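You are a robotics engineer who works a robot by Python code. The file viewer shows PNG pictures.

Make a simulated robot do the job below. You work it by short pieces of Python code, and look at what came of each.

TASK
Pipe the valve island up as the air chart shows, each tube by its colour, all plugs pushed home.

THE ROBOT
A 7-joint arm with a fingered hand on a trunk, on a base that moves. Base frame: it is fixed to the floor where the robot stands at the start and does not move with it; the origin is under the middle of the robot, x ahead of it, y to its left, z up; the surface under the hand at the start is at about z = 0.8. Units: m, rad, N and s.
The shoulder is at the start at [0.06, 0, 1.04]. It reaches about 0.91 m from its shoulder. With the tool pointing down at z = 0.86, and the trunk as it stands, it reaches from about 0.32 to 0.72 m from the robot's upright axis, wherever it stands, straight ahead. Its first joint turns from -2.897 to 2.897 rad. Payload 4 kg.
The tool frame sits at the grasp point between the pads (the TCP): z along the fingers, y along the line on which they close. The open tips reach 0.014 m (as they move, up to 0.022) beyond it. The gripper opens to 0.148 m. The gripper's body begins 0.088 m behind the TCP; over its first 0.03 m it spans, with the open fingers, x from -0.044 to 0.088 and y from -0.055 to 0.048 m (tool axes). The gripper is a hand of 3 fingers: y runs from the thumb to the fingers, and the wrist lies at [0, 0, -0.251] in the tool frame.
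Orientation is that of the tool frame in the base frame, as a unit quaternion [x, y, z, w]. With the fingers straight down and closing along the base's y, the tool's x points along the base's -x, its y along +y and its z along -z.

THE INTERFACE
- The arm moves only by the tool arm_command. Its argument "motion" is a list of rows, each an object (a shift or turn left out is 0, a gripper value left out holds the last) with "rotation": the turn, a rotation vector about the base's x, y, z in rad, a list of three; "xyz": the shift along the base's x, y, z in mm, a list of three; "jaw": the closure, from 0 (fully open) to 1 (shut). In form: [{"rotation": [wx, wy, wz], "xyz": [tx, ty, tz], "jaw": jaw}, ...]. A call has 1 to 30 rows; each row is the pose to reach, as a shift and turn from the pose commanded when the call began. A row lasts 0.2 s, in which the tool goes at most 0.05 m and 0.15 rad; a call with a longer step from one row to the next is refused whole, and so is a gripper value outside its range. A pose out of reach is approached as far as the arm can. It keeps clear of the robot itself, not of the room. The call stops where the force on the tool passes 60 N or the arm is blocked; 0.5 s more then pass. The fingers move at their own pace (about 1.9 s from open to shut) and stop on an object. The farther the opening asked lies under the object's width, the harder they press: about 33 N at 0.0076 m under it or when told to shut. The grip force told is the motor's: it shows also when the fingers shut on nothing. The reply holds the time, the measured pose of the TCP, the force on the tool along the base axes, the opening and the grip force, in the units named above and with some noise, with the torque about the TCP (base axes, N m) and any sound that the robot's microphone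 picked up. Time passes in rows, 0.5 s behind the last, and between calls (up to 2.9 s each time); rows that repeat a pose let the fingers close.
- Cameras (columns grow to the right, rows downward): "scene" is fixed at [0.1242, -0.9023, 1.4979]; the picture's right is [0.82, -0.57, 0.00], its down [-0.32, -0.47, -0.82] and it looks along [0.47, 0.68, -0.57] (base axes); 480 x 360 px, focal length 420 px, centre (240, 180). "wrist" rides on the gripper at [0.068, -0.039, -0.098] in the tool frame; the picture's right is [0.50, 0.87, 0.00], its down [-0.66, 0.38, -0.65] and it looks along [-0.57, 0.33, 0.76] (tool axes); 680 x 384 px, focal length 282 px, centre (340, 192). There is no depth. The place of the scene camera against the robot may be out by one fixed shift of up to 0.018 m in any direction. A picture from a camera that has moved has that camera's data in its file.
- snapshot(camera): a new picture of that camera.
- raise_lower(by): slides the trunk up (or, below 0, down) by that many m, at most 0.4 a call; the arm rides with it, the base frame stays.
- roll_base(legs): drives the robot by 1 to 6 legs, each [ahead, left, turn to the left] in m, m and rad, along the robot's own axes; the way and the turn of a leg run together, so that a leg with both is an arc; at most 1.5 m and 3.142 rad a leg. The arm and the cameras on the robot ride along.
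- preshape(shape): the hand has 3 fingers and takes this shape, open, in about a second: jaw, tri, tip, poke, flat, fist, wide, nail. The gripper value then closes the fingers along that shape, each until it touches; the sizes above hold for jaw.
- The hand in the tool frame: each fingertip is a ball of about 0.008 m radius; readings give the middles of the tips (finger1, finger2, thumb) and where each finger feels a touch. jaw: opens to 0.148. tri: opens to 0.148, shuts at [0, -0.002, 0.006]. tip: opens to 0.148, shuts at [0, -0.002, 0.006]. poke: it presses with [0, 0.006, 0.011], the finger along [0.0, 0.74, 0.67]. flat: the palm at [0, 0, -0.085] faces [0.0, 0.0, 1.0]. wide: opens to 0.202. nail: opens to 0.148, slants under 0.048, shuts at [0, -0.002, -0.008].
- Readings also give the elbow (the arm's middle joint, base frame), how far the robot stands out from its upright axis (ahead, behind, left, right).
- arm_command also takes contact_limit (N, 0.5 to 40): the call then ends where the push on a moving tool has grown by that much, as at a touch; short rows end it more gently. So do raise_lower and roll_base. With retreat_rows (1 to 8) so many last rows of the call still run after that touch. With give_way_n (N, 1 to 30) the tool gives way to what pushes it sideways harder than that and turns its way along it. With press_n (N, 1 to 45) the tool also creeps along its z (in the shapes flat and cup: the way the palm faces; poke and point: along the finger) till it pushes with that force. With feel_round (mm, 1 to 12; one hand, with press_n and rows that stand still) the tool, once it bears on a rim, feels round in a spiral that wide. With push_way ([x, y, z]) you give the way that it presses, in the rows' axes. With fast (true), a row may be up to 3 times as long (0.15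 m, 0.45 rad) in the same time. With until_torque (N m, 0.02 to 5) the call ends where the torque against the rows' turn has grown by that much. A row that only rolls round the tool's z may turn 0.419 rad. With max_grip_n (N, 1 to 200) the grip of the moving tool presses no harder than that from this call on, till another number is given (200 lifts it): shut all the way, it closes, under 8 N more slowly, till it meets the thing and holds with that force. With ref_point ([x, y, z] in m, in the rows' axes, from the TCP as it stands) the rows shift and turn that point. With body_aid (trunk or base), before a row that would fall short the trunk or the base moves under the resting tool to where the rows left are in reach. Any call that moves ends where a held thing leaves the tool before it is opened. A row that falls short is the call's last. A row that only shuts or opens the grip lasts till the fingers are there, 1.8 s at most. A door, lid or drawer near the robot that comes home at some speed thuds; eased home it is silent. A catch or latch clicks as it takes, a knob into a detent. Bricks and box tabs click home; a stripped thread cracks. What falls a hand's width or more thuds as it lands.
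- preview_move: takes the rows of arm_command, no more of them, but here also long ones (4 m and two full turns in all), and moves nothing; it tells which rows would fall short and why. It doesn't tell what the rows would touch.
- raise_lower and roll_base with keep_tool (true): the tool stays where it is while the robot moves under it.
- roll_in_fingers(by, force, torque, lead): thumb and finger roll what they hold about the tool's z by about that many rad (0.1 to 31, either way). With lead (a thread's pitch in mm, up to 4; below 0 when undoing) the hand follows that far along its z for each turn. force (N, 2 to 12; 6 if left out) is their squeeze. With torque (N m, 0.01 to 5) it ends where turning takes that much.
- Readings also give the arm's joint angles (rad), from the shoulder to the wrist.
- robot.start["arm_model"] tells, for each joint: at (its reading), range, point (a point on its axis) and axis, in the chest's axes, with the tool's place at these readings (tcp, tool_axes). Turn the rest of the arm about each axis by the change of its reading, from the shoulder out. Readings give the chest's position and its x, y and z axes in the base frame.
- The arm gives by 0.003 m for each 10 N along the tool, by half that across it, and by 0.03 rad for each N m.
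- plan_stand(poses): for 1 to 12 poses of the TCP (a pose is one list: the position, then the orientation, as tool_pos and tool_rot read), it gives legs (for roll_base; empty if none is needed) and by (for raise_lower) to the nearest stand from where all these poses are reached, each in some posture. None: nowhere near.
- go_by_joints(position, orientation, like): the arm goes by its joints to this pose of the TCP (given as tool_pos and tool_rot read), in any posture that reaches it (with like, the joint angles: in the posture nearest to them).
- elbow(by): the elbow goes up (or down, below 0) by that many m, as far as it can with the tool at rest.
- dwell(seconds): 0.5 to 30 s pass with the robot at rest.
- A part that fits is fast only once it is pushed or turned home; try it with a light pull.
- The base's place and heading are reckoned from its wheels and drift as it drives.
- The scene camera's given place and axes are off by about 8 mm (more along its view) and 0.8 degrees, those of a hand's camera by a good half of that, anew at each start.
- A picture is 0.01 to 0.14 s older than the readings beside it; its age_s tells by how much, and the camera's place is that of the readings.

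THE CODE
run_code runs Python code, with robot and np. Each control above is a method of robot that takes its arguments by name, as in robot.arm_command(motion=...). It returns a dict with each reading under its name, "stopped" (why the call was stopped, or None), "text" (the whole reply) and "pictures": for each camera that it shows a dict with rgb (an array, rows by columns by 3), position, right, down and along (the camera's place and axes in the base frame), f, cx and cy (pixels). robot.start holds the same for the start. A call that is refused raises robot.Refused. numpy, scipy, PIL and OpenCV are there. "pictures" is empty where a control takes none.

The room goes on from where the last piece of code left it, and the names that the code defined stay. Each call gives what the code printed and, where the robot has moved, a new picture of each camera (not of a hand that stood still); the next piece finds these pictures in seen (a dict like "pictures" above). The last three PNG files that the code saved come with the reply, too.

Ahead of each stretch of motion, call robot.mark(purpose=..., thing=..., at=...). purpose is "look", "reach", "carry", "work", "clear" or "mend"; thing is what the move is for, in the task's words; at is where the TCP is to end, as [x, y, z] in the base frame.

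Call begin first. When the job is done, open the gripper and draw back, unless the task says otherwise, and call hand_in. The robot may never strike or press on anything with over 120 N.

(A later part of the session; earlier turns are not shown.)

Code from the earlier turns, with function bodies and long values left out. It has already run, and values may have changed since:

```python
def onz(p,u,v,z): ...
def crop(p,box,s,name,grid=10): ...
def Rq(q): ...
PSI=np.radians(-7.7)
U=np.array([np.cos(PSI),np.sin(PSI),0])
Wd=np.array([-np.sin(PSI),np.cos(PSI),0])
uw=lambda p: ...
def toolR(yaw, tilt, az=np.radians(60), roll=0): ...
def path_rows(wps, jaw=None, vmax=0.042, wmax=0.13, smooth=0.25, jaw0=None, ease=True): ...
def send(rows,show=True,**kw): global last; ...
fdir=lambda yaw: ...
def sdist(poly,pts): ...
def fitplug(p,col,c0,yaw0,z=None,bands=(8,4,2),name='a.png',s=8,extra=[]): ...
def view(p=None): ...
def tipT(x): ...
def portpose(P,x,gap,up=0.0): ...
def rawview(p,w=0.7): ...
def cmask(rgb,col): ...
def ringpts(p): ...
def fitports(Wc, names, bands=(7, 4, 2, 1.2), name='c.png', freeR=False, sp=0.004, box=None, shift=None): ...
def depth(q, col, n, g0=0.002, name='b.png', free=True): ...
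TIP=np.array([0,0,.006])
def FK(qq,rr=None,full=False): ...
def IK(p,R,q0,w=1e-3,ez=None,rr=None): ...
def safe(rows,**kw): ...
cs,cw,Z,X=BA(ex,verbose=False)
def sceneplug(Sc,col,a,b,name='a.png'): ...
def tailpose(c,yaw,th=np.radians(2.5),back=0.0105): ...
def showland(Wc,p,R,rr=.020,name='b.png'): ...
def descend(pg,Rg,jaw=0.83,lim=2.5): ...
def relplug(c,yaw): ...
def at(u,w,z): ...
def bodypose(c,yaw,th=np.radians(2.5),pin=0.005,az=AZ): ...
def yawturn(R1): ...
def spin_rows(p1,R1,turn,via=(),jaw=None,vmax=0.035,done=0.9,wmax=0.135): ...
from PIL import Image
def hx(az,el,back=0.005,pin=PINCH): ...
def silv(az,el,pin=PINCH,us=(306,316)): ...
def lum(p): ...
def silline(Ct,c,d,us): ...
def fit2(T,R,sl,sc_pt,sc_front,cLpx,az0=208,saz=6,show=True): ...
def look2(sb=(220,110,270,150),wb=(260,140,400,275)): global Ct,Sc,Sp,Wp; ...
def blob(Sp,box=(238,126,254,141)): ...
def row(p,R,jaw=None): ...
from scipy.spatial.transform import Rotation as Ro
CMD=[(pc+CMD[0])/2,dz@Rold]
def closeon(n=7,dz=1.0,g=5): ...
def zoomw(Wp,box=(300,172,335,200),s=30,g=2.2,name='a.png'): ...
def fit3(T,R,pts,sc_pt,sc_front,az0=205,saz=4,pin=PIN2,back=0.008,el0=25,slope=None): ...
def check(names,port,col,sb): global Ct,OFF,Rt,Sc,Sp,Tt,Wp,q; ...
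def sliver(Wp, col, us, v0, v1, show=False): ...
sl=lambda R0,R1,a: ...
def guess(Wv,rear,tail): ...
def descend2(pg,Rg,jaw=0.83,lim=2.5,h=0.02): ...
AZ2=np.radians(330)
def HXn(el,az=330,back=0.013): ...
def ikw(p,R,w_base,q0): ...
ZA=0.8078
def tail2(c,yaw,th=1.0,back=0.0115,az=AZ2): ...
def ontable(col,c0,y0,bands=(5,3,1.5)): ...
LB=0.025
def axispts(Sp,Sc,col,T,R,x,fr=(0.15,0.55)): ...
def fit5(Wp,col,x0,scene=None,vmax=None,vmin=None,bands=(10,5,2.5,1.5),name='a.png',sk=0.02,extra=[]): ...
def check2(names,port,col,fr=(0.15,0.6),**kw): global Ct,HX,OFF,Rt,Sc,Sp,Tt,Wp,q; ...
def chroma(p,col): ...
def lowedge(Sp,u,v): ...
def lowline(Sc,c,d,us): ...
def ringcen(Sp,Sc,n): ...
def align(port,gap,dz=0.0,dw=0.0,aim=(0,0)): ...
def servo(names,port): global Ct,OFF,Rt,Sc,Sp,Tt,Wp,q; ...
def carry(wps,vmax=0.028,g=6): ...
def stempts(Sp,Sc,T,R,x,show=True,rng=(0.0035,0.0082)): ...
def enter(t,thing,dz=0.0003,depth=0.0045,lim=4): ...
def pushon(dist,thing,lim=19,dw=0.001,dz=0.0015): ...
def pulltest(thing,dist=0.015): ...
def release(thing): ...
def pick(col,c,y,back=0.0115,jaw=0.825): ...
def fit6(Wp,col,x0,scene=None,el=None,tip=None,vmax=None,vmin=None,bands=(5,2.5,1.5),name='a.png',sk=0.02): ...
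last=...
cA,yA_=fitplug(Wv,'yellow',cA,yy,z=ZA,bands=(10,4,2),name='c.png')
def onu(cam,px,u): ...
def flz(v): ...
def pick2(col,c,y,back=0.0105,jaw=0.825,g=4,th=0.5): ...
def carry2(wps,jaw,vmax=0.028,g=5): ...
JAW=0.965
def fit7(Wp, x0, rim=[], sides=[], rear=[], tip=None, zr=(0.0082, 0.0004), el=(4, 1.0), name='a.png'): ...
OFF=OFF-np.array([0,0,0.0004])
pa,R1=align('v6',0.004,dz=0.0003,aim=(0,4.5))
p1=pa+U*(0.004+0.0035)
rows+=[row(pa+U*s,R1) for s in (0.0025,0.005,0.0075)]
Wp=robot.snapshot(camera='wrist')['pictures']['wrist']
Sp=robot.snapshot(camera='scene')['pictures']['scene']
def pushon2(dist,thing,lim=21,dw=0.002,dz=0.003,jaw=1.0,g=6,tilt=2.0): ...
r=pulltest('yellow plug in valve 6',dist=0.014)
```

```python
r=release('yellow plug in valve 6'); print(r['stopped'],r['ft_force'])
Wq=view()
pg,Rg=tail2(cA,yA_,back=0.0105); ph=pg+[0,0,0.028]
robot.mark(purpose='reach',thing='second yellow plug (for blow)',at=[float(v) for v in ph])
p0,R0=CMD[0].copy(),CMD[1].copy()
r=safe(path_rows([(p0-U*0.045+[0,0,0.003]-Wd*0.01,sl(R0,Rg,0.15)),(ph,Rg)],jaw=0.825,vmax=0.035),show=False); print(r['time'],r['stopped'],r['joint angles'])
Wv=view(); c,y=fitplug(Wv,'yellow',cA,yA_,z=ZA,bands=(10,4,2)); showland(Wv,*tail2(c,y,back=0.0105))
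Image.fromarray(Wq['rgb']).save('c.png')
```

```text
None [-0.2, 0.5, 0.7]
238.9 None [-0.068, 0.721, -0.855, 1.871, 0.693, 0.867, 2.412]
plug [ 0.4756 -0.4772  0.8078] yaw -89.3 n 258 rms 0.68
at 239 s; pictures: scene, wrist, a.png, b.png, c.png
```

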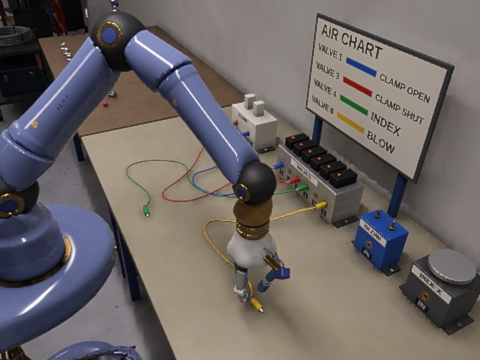

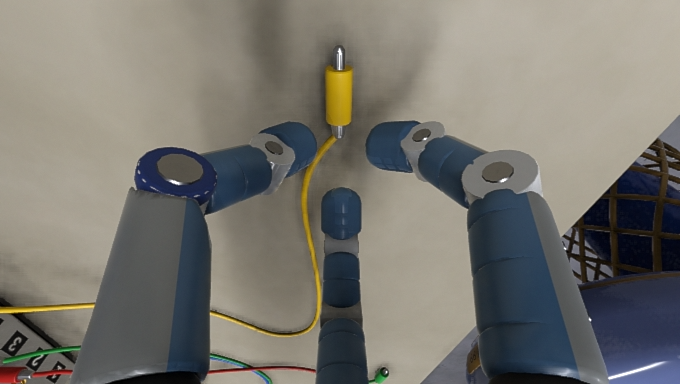

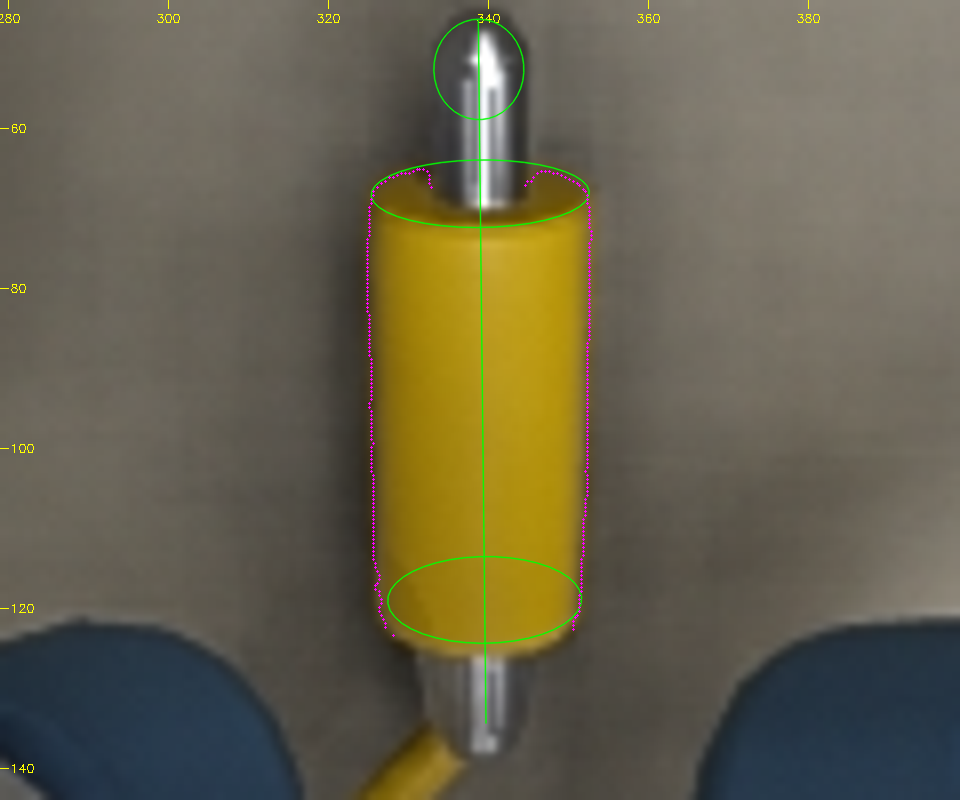

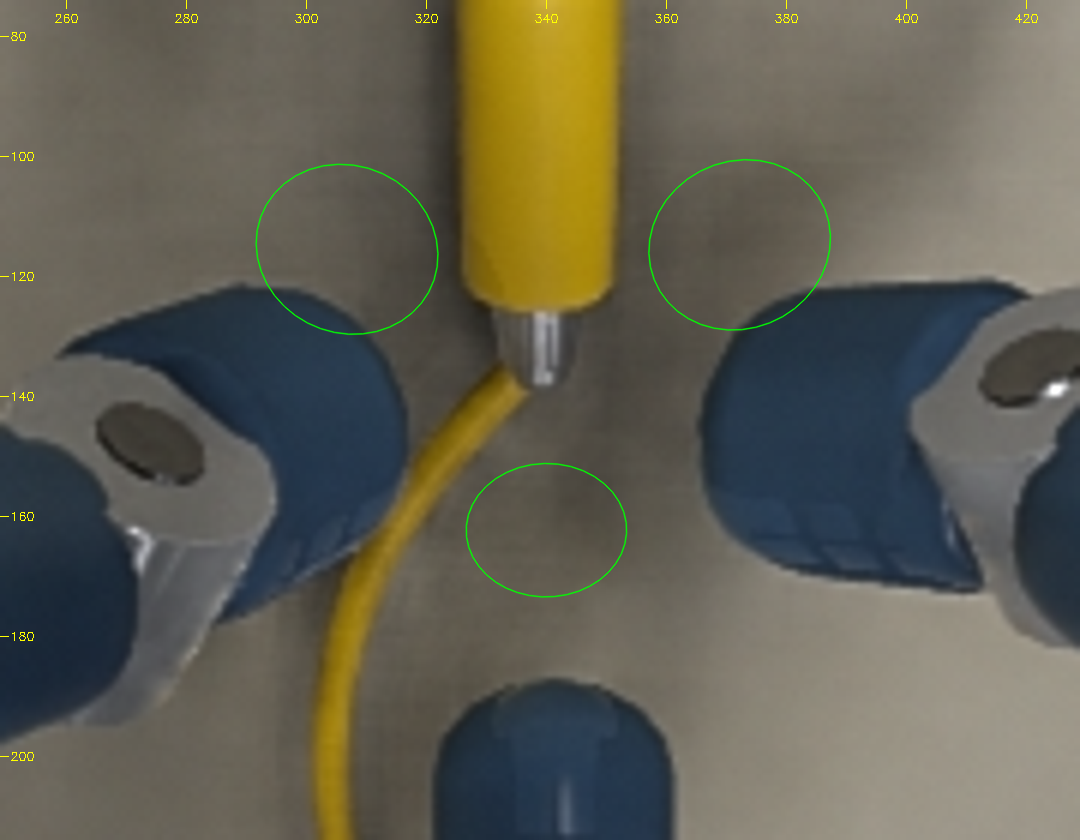

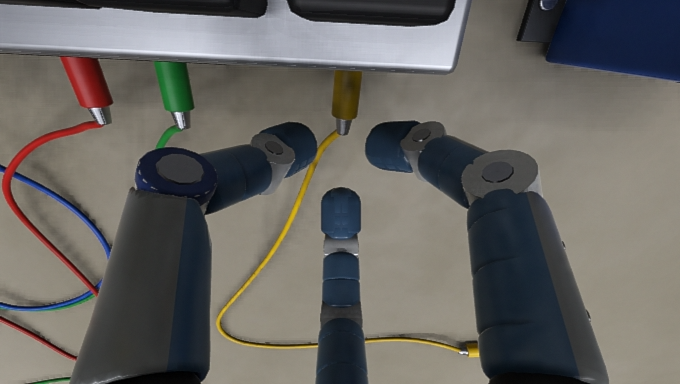

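```python
def pick3(col,c,y,back=0.011,jaw=0.835,g=5,th=0.5):
    pg,Rg=tail2(c,y,back=back,th=th)
    r=descend2(pg,Rg,jaw=jaw,h=min(0.02,CMD[0][2]-pg[2]-0.006))
    if not r['stopped'] or abs(r['tool_pos'][2]-pg[2])>0.004: print('check contact'); return None
    c,y=ontable(col,c+np.r_[(CMD[0]-pg)[:2],0],y,bands=(8,4,2))
    R=Rq(last['tool_rot']); T=np.r_[CMD[0][:2],0.8153]
    rear=c-fdir(y)*LB/2-T-R@TIP; e=rear-fdir(y)*back; e[2]=0
    if np.linalg.norm(e)>0.004: print('off by',e); return c,y
    p0,R0=CMD[0].copy(),CMD[1].copy()
    rows=[row(p0+e+[0,0,-0.0003],R0,0.87),row(p0+e+[0,0,-0.001],R0,0.9)]+[row(p0+e+[0,0,-0.001],R0,JAW)]*3
    r=send(rows,max_grip_n=g,show=False)
    print(r['time'],'w',r['width'],'g',r['gripper_force'],'Fz',r.get('mean force'),'tips',[flz(v) for v in r['fingertips']],'touch',[flz(v) for v in (r.get('touch') or [])])
    c,y=ontable(col,c,y)
    crop(view(),(270,30,420,220),6,'b.png')
    return c,y
pg,Rg=tail2(c,y,back=0.011)
robot.mark(purpose='reach',thing='second yellow plug (for blow)',at=[float(v) for v in pg])
o=pick3('yellow',c,y)
```

```text
stopped in row 6: the force on the tool changed by as much as was asked; the commanded pose now lies on the row's line, as far along as the tool got [0.1, 0.2, 0.8] [None, None, [-0.0033, -0.0216, 0.0142]] z-plan -0.5
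plug [ 0.4755 -0.4788  0.8078] yaw -88.9 n 295 rms 0.56
rear face fwd,left [11.3 -0.4] az 329.4
242.2 w 0.0187 g 5.1 Fz None tips [[6.0, -10.8, 3.3], [-13.0, -0.8, 4.3], [7.5, 11.7, 4.3]] touch []
plug [ 0.475  -0.4799  0.8078] yaw -87.2 n 247 rms 0.48
rear face fwd,left [11.6 -0.5] az 327.7
at 242 s; pictures: scene, wrist, a.png, b.png
```

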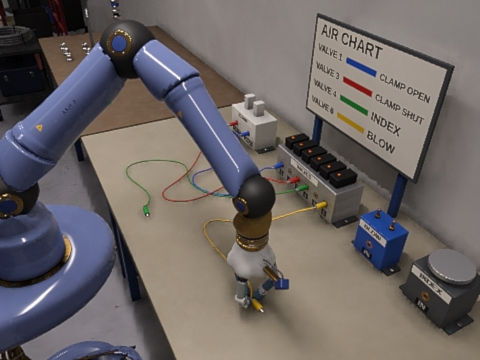

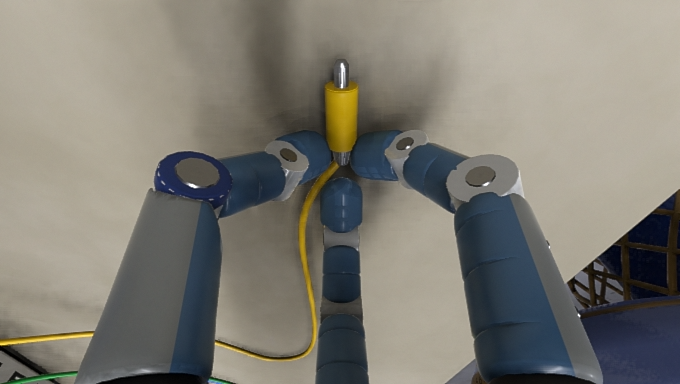

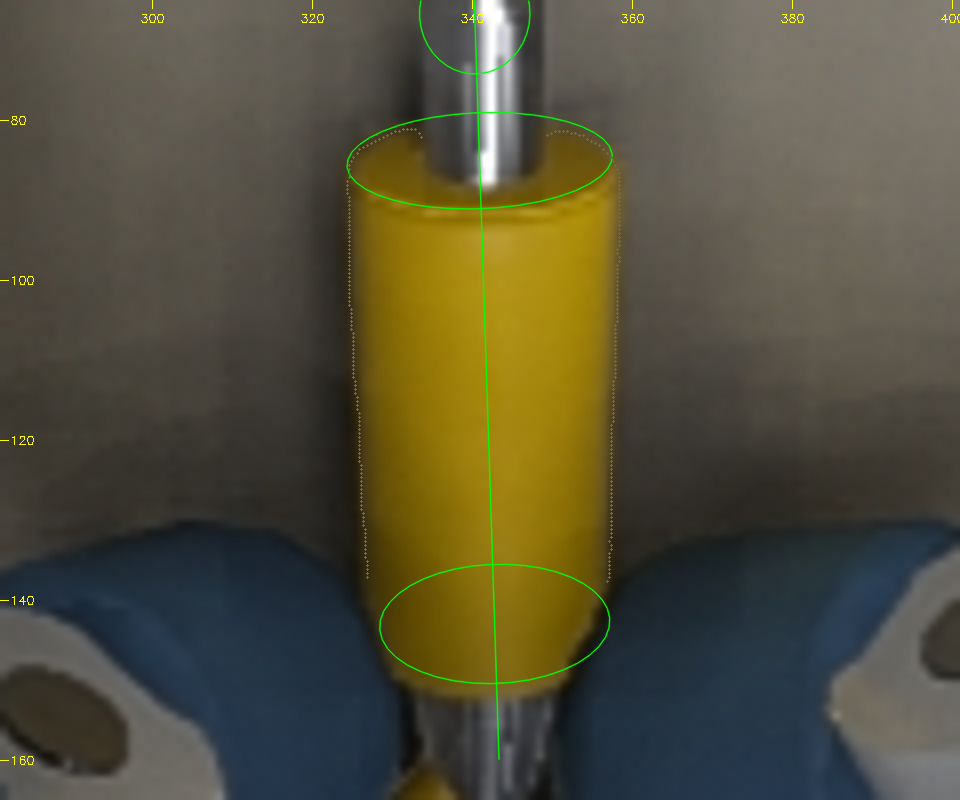

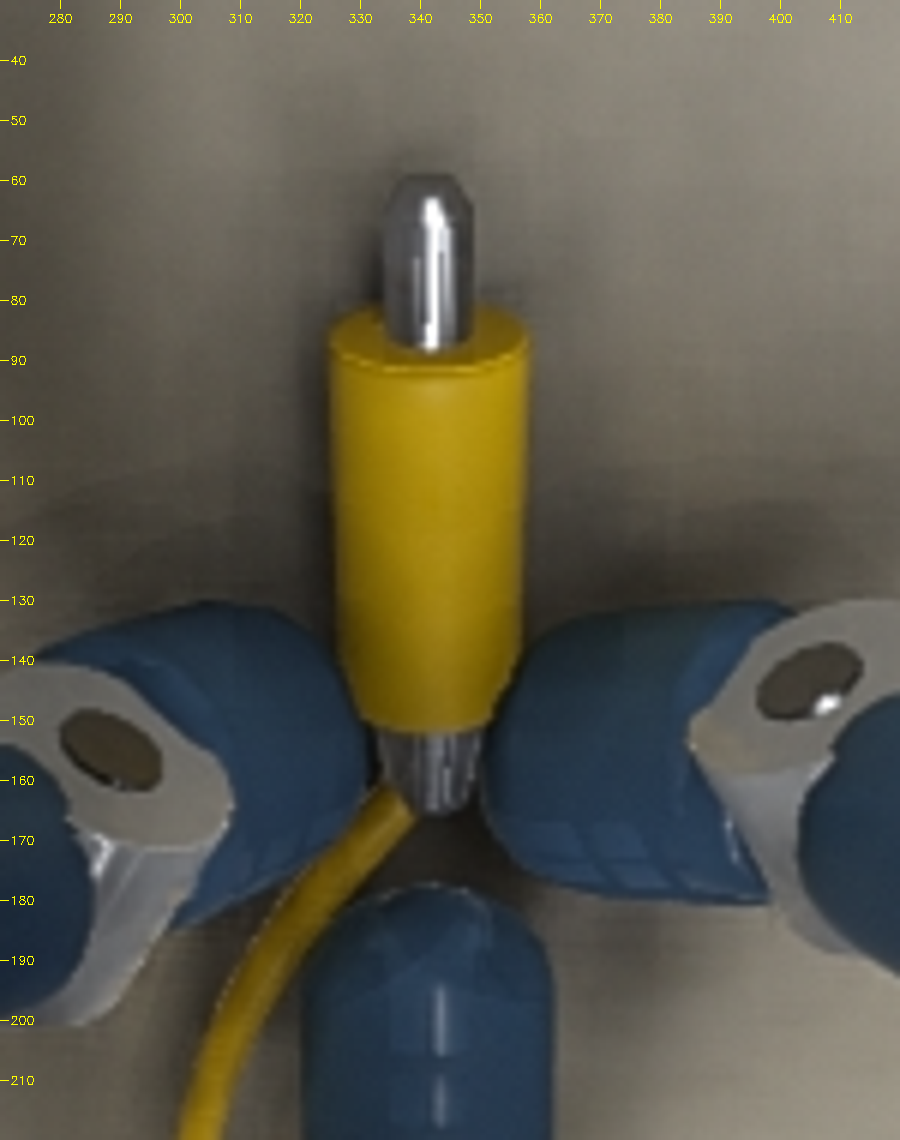

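```python
print(last['text']); print(CMD[0])
```

```text
time: 242.2
tool_pos: [0.4748, -0.4557, 0.8148]
tool_rot: [-0.504, 0.864, -0.005, -0.002]
ft_force: [-0.5, 0.2, 0.5]
ft_torque: [0.0, -0.02, 0.02]
width: 0.0187
gripper_force: 5.1
shape: jaw
fingertips: [[0.0106, 0.0064, 0.0033], [-0.0108, 0.0072, 0.0043], [0.0006, -0.0139, 0.0043]]
joint angles: [-0.03, 0.764, -0.801, 1.88, 0.744, 0.817, 2.367]
elbow: [0.3808, -0.2127, 1.2627]
joints allow a turn about the tool's z of: [0.873, -6.283]
trunk travel left (down, up): [-0.475, 0.115]
robot x, y, heading: [0.0727, -0.1555, -0.125]
stands out: [0.495, 0.354, 0.32, 0.353]
chest position: [0.0733, -0.1564, 1.0403]
chest axes: [[0.9925, -0.122, -0.0001], [0.122, 0.9925, 0.0], [0.0001, 0.0, 1.0]]
stopped in row 1: the held thing left the tool; the commanded pose is now the measured one
[ 0.4748 -0.4557  0.8148]
at 242 s; pictures: none, as the robot has not moved
```

```python
p0,R0=CMD[0].copy(),CMD[1].copy()
rows=[row(p0+[0,0,-0.001],R0,JAW)]*3
r=send(rows,max_grip_n=5,show=False)
print(r['time'],r['stopped'],'w',r['width'],'g',r['gripper_force'],'Fz',r.get('mean force'),'tips',[flz(v) for v in r['fingertips']],'touch',[flz(v) for v in (r.get('touch') or [])])
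c,y=ontable('yellow',*o); crop(view(),(270,30,420,220),6,'b.png')
```

```text
243.3 None w 0.0128 g 2.8 Fz [0.51, 0.12, 1.36] tips [[5.9, -11.5, 4.0], [-10.5, -1.1, 3.8], [6.3, 10.6, 5.0]] touch [[7.5, -4.1, 6.1], None, [8.0, 8.7, 10.2]]
plug [ 0.4746 -0.4795  0.8078] yaw -87.1 n 221 rms 0.65
rear face fwd,left [11.2 -0.9] az 327.6
at 243 s; pictures: scene, wrist, a.png, b.png
```

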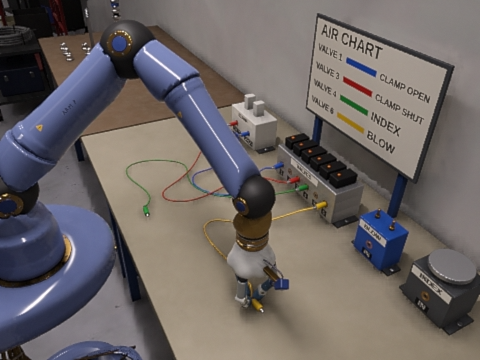

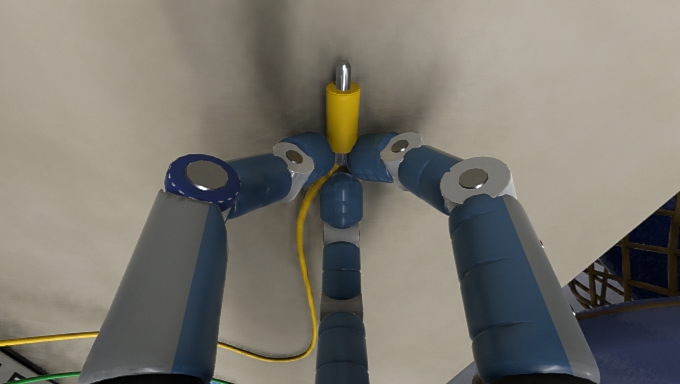

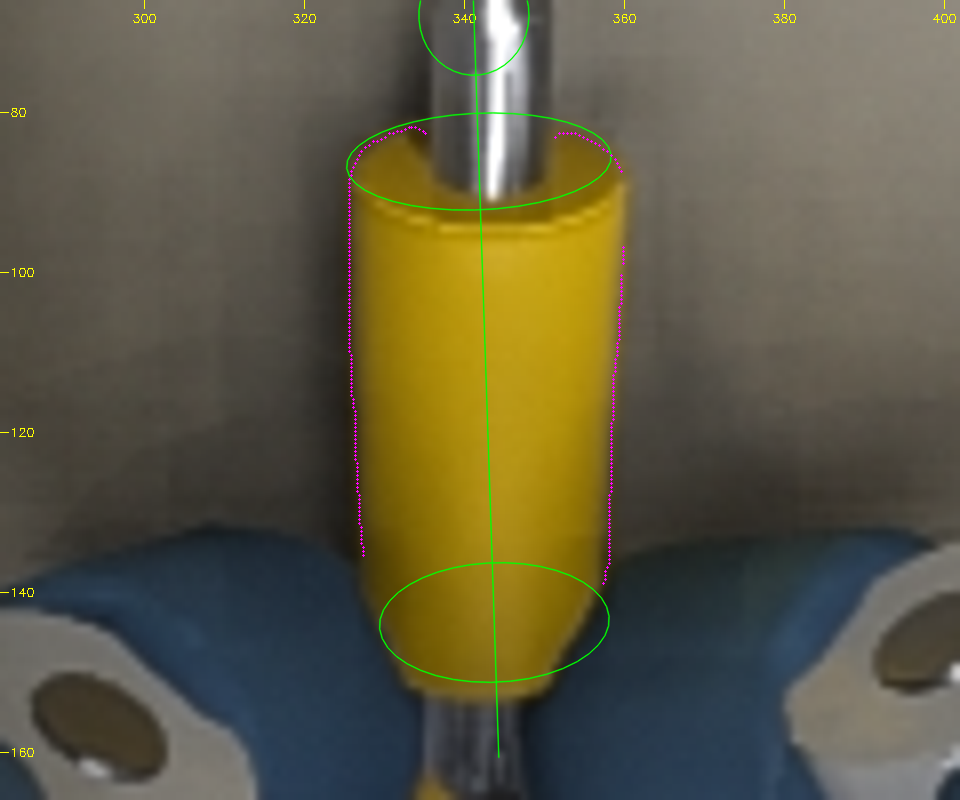

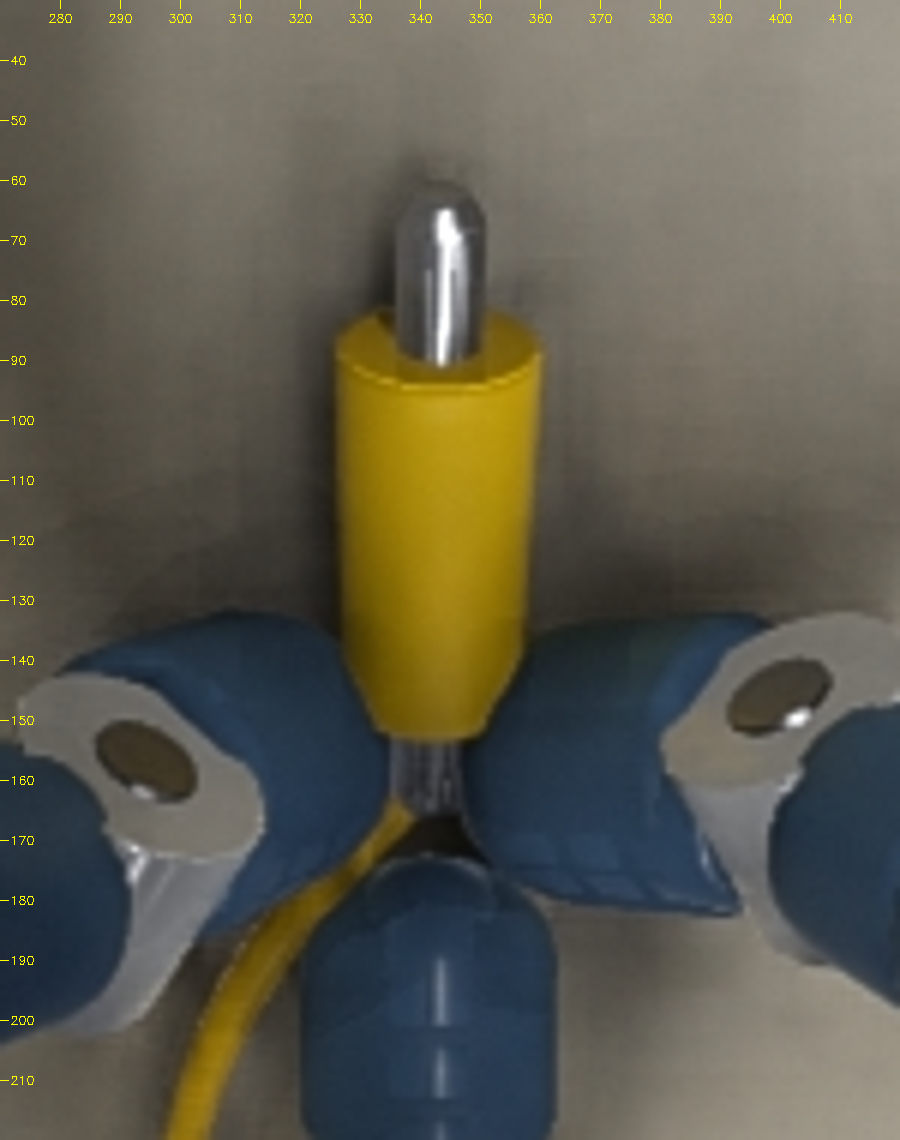

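```python
p0,R0=CMD[0].copy(),CMD[1].copy()
r=send([row(p0,R0,JAW)]*2,max_grip_n=5,show=False)
print(r['time'],r['stopped'],'w',r['width'],'g',r['gripper_force'],'Fz',r.get('mean force'),'tips',[flz(v) for v in r['fingertips']],'touch',[flz(v) for v in (r.get('touch') or [])])
crop(view(),(270,30,420,220),6,'b.png')
```

```text
244.2 None w 0.0106 g 5.0 Fz [0.8, 0.12, 1.7] tips [[4.5, -10.0, 5.3], [-8.8, -0.5, 4.3], [5.8, 9.5, 4.9]] touch [[6.9, -4.1, 7.0], None, [6.9, 5.9, 9.2]]
at 244 s; pictures: scene, wrist, b.png
```

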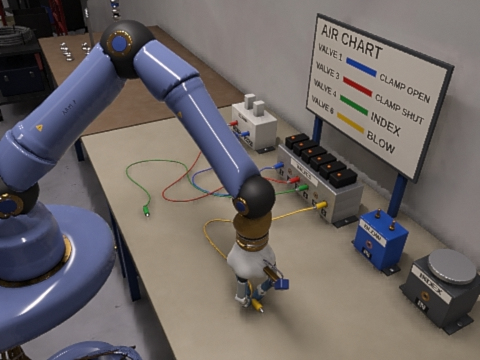

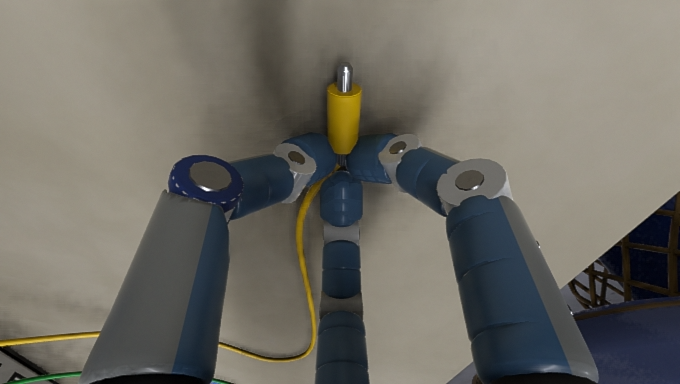

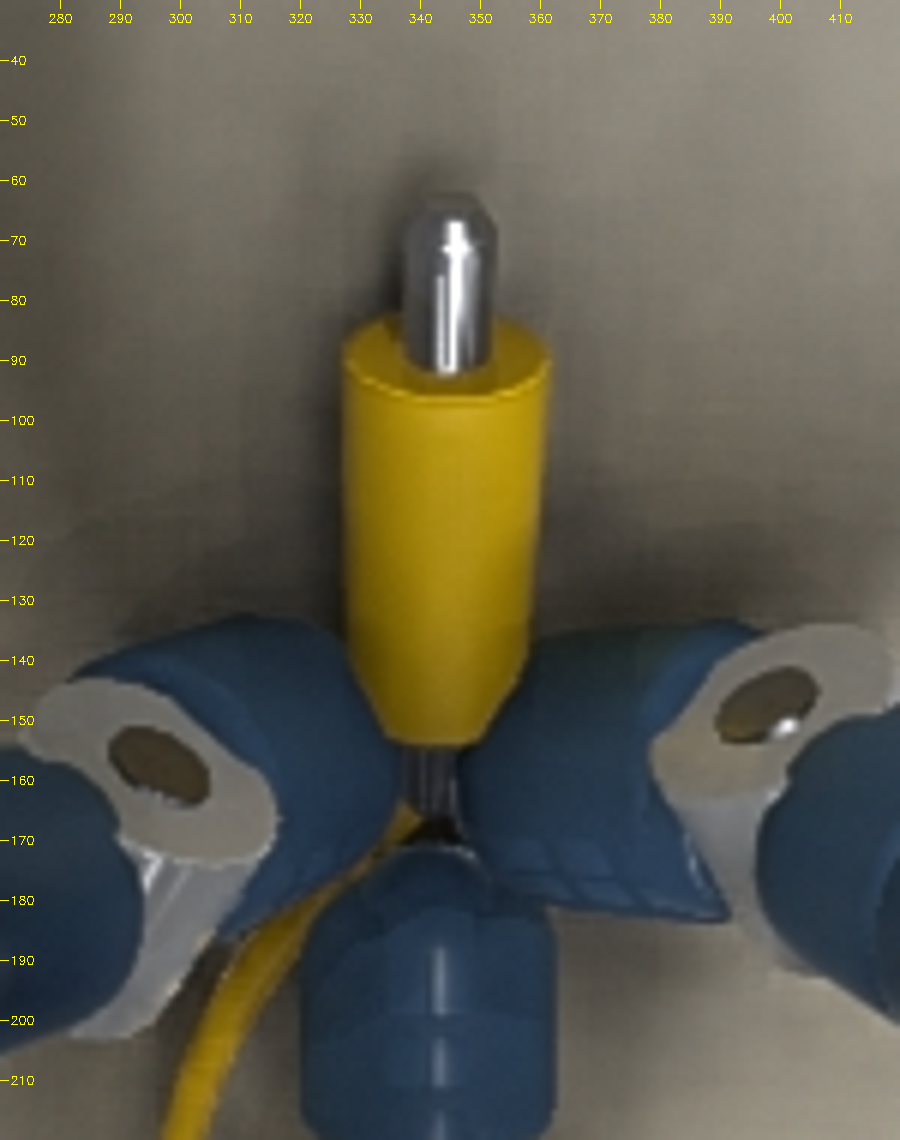

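```python
HX=HXn(3,331,0.0108)
pv,Rv=portpose(X['blow'],HX,0.014,up=np.radians(10)); pv=pv+OFF
p0,R0=CMD[0].copy(),CMD[1].copy()
robot.mark(purpose='carry',thing='yellow plug to the blow port',at=[float(v) for v in pv])
r=carry2([(p0+[0,0,0.036]+U*0.02-Wd*0.008,sl(R0,Rv,0.12)),(pv-U*0.035+[0,0,0.006],sl(R0,Rv,0.9)),(pv,Rv)],JAW)
look2((335,222,385,262),(270,0,410,175))
```

```text
15 247.7 None w 0.0088 g 2.7 F [-0.6, 0.0, 0.1] tips [[5.0, -7.9, 3.8], [-10.2, -0.3, 5.2], [5.2, 8.9, 4.8]] touch [] [0.258, 1.016, -0.428, 1.014, 0.548, 1.005, 1.37]
at 248 s; pictures: scene, wrist, a.png, b.png
```

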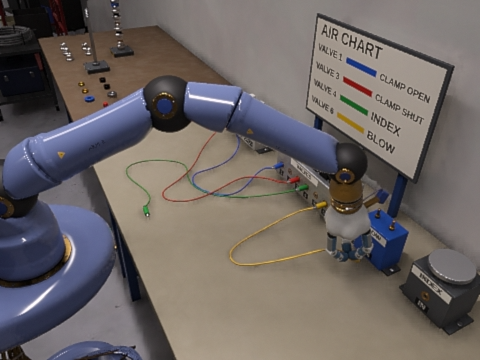

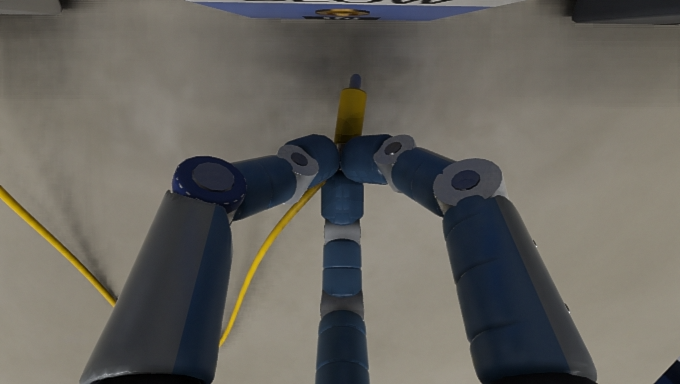

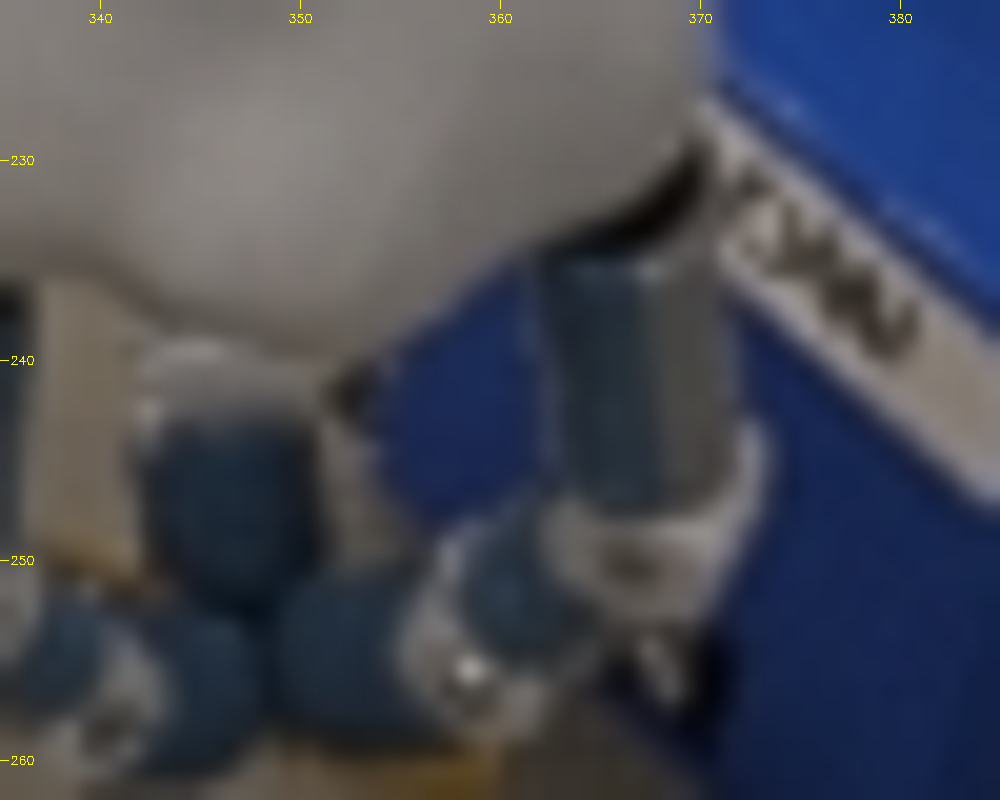

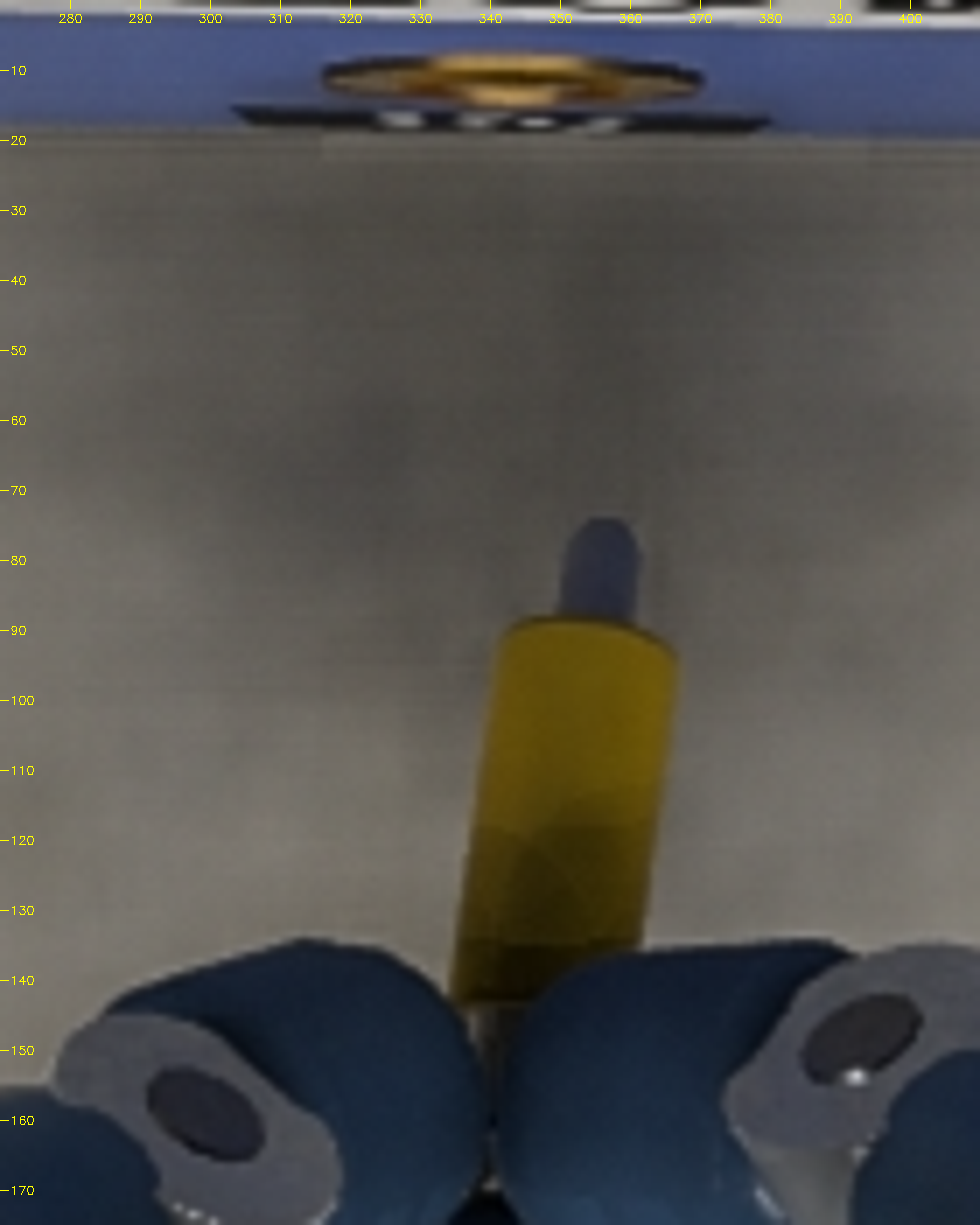

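```python
look2((325,235,385,290),(270,0,410,205))
Image.fromarray(Wp['rgb']).save('c.png')
print(last['text'])
```

```text
time: 247.7
tool_pos: [0.699, -0.5055, 0.854]
tool_rot: [0.943, -0.313, 0.11, -0.02]
ft_force: [-0.6, 0.0, 0.1]
ft_torque: [-0.01, 0.01, 0.0]
width: 0.0088
gripper_force: 2.7
shape: jaw
fingertips: [[0.0083, 0.0043, 0.0038], [-0.0087, 0.0054, 0.0052], [0.0, -0.0103, 0.0048]]
joint angles: [0.258, 1.016, -0.428, 1.014, 0.548, 1.005, 1.37]
elbow: [0.4089, -0.2939, 1.1897]
joints allow a turn about the tool's z of: [1.745, -4.887]
trunk travel left (down, up): [-0.475, 0.115]
robot x, y, heading: [0.0727, -0.1555, -0.125]
stands out: [0.743, 0.354, 0.32, 0.325]
chest position: [0.0733, -0.1562, 1.0403]
chest axes: [[0.9925, -0.122, 0.0], [0.122, 0.9925, -0.0001], [0.0, 0.0001, 1.0]]
at 248 s; pictures: a.png, b.png, c.png
```

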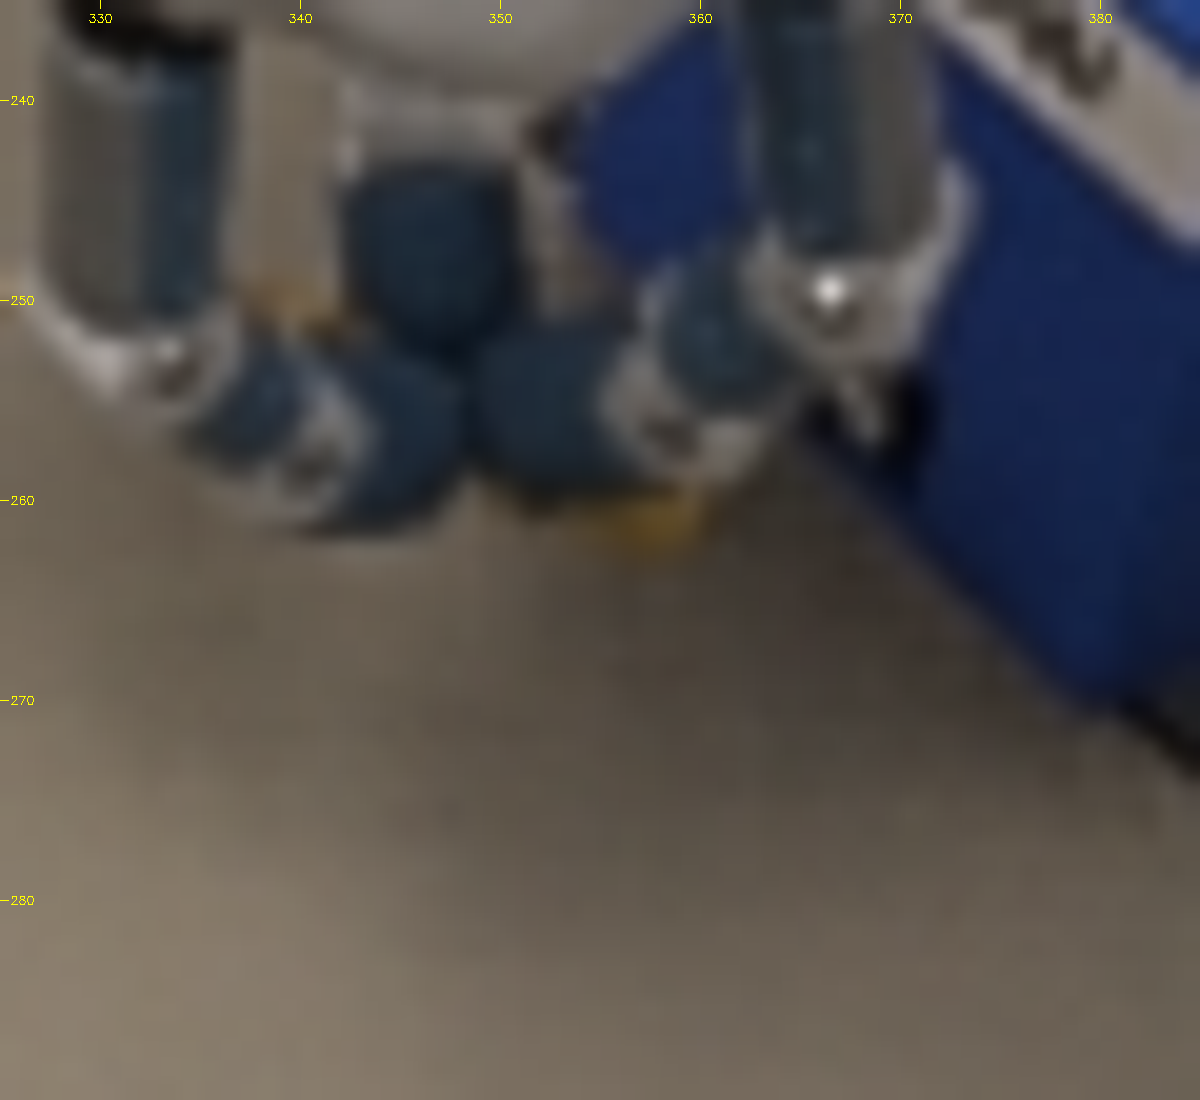

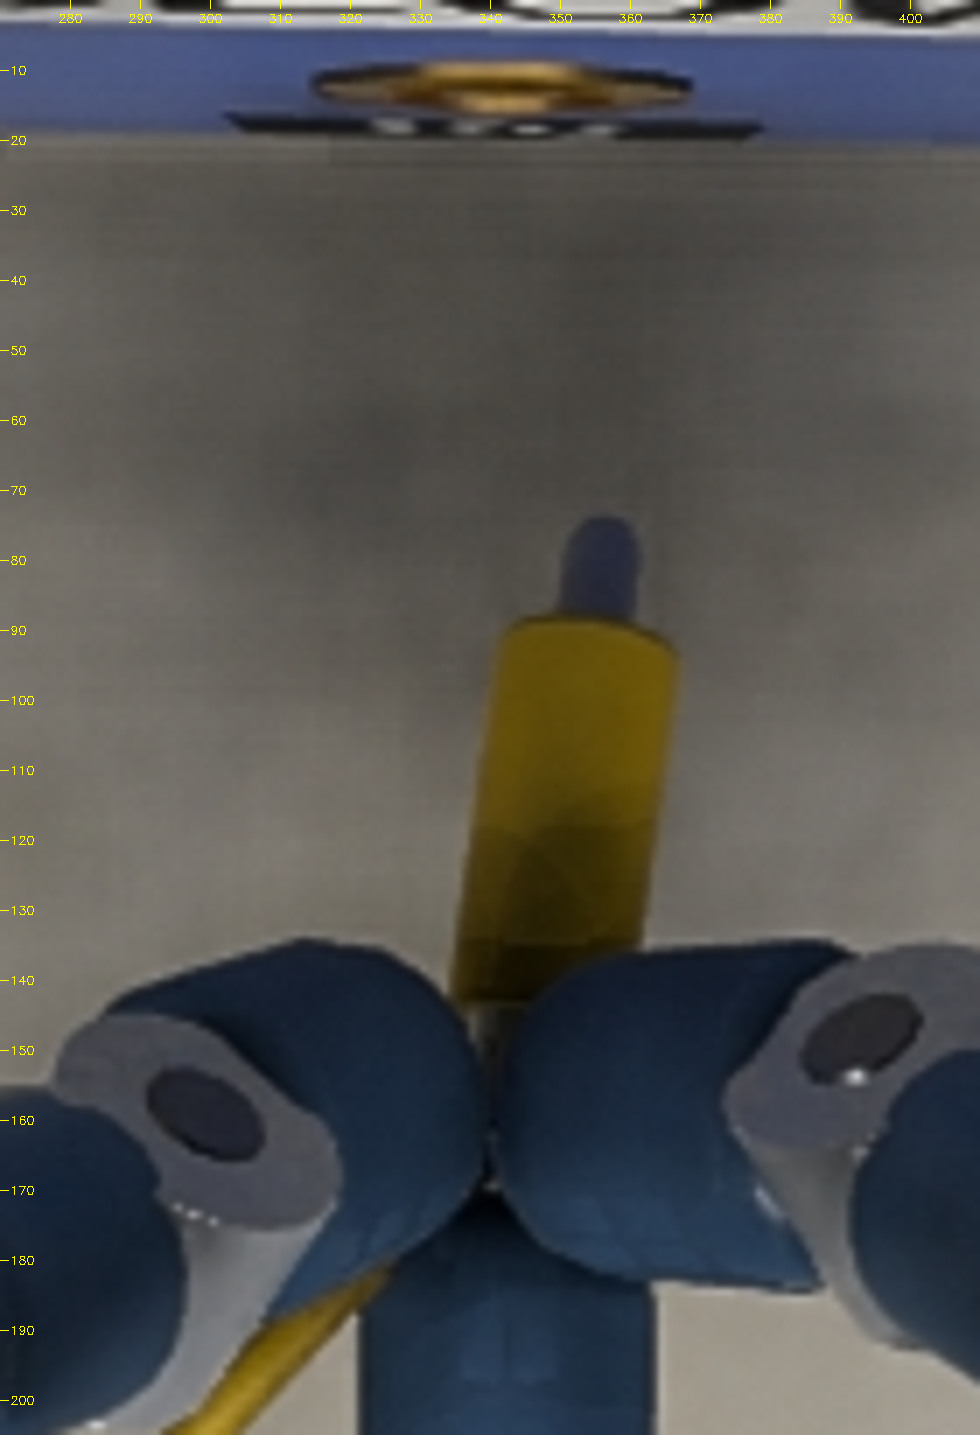

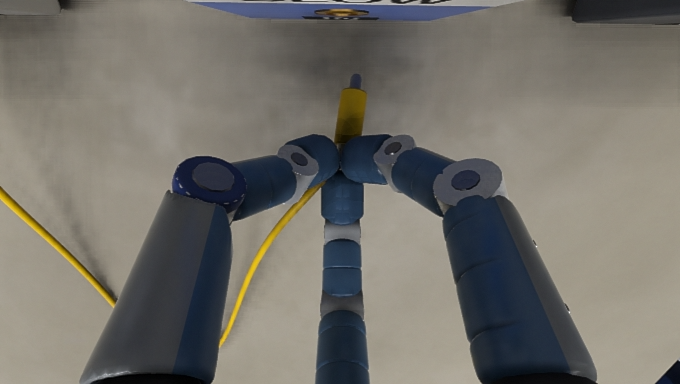

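```python
p0,R0=CMD[0].copy(),CMD[1].copy(); print(np.round(uw(p0),4))
R1=toolR(PSI-np.radians(4),np.radians(0.5),AZ2)
p1=at(0.715,uw(p0)[1],0.8195)
robot.mark(purpose='mend',thing='lay the slipped yellow plug down',at=[float(v) for v in p1])
r=safe(path_rows([(at(0.742,uw(p0)[1],0.836),sl(R0,R1,0.6)),(p1,R1)],vmax=0.012),contact_limit=3,show=False)
print(r['time'],r['stopped'],r['ft_force'],r['tool_pos'],r['width'],r['gripper_force'],r.get('touch'))
crop(view(),(270,30,420,220),6,'b.png')
```

```text
[ 0.7594 -0.4075  0.8525]
250.6 None [-0.4, 0.3, -0.2] [0.655, -0.4983, 0.82] 0.0088 2.6 [[0.0047, 0.0013, 0.01], None, None]
at 251 s; pictures: scene, wrist, b.png
```

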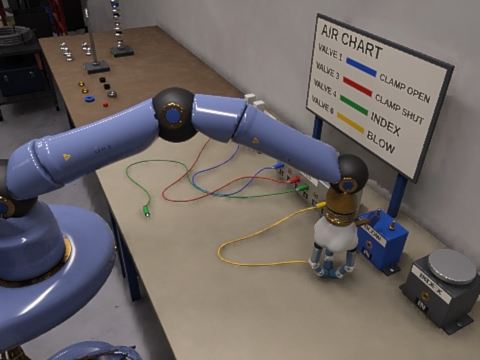

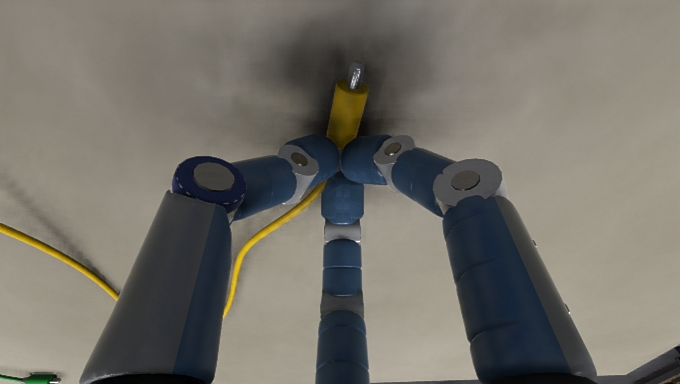

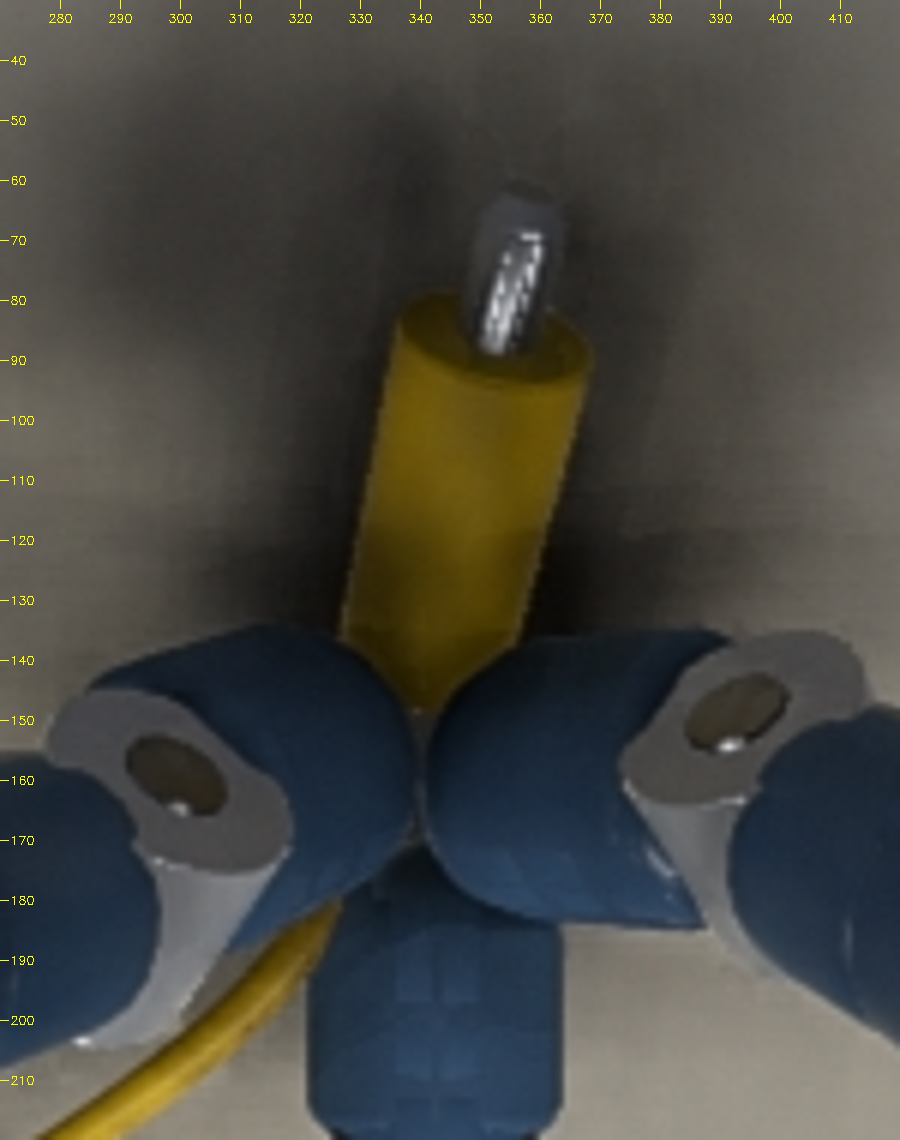

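```python
p0,R0=CMD[0].copy(),CMD[1].copy()
robot.mark(purpose='mend',thing='regrip the yellow plug',at=[float(v) for v in p0+[0,0,0.002]])
r=safe([row(p0+[0,0,0.002],R0,0.88),row(p0+[0,0,0.003],R0,0.84)],show=False); print(r['time'],r['stopped'],r['tool_pos'],r['width'],[flz(v) for v in r['fingertips']])
Wv=view(); c=onz(Wv,347,115,ZA); c,y=fitplug(Wv,'yellow',c,PSI-np.radians(14),z=ZA,bands=(10,4,2)); showland(Wv,*tail2(c,y,back=0.011))
print(np.round(uw(c),4))
```

```text
251.4 None [0.6549, -0.499, 0.8225] 0.0226 [[8.8, -16.5, 6.5], [-18.8, -1.4, 6.8], [8.6, 16.5, 5.5]]
plug [ 0.6752 -0.5063  0.8078] yaw -27.1 n 274 rms 0.58
[ 0.7369 -0.4113  0.8078]
at 251 s; pictures: scene, wrist, a.png, b.png
```

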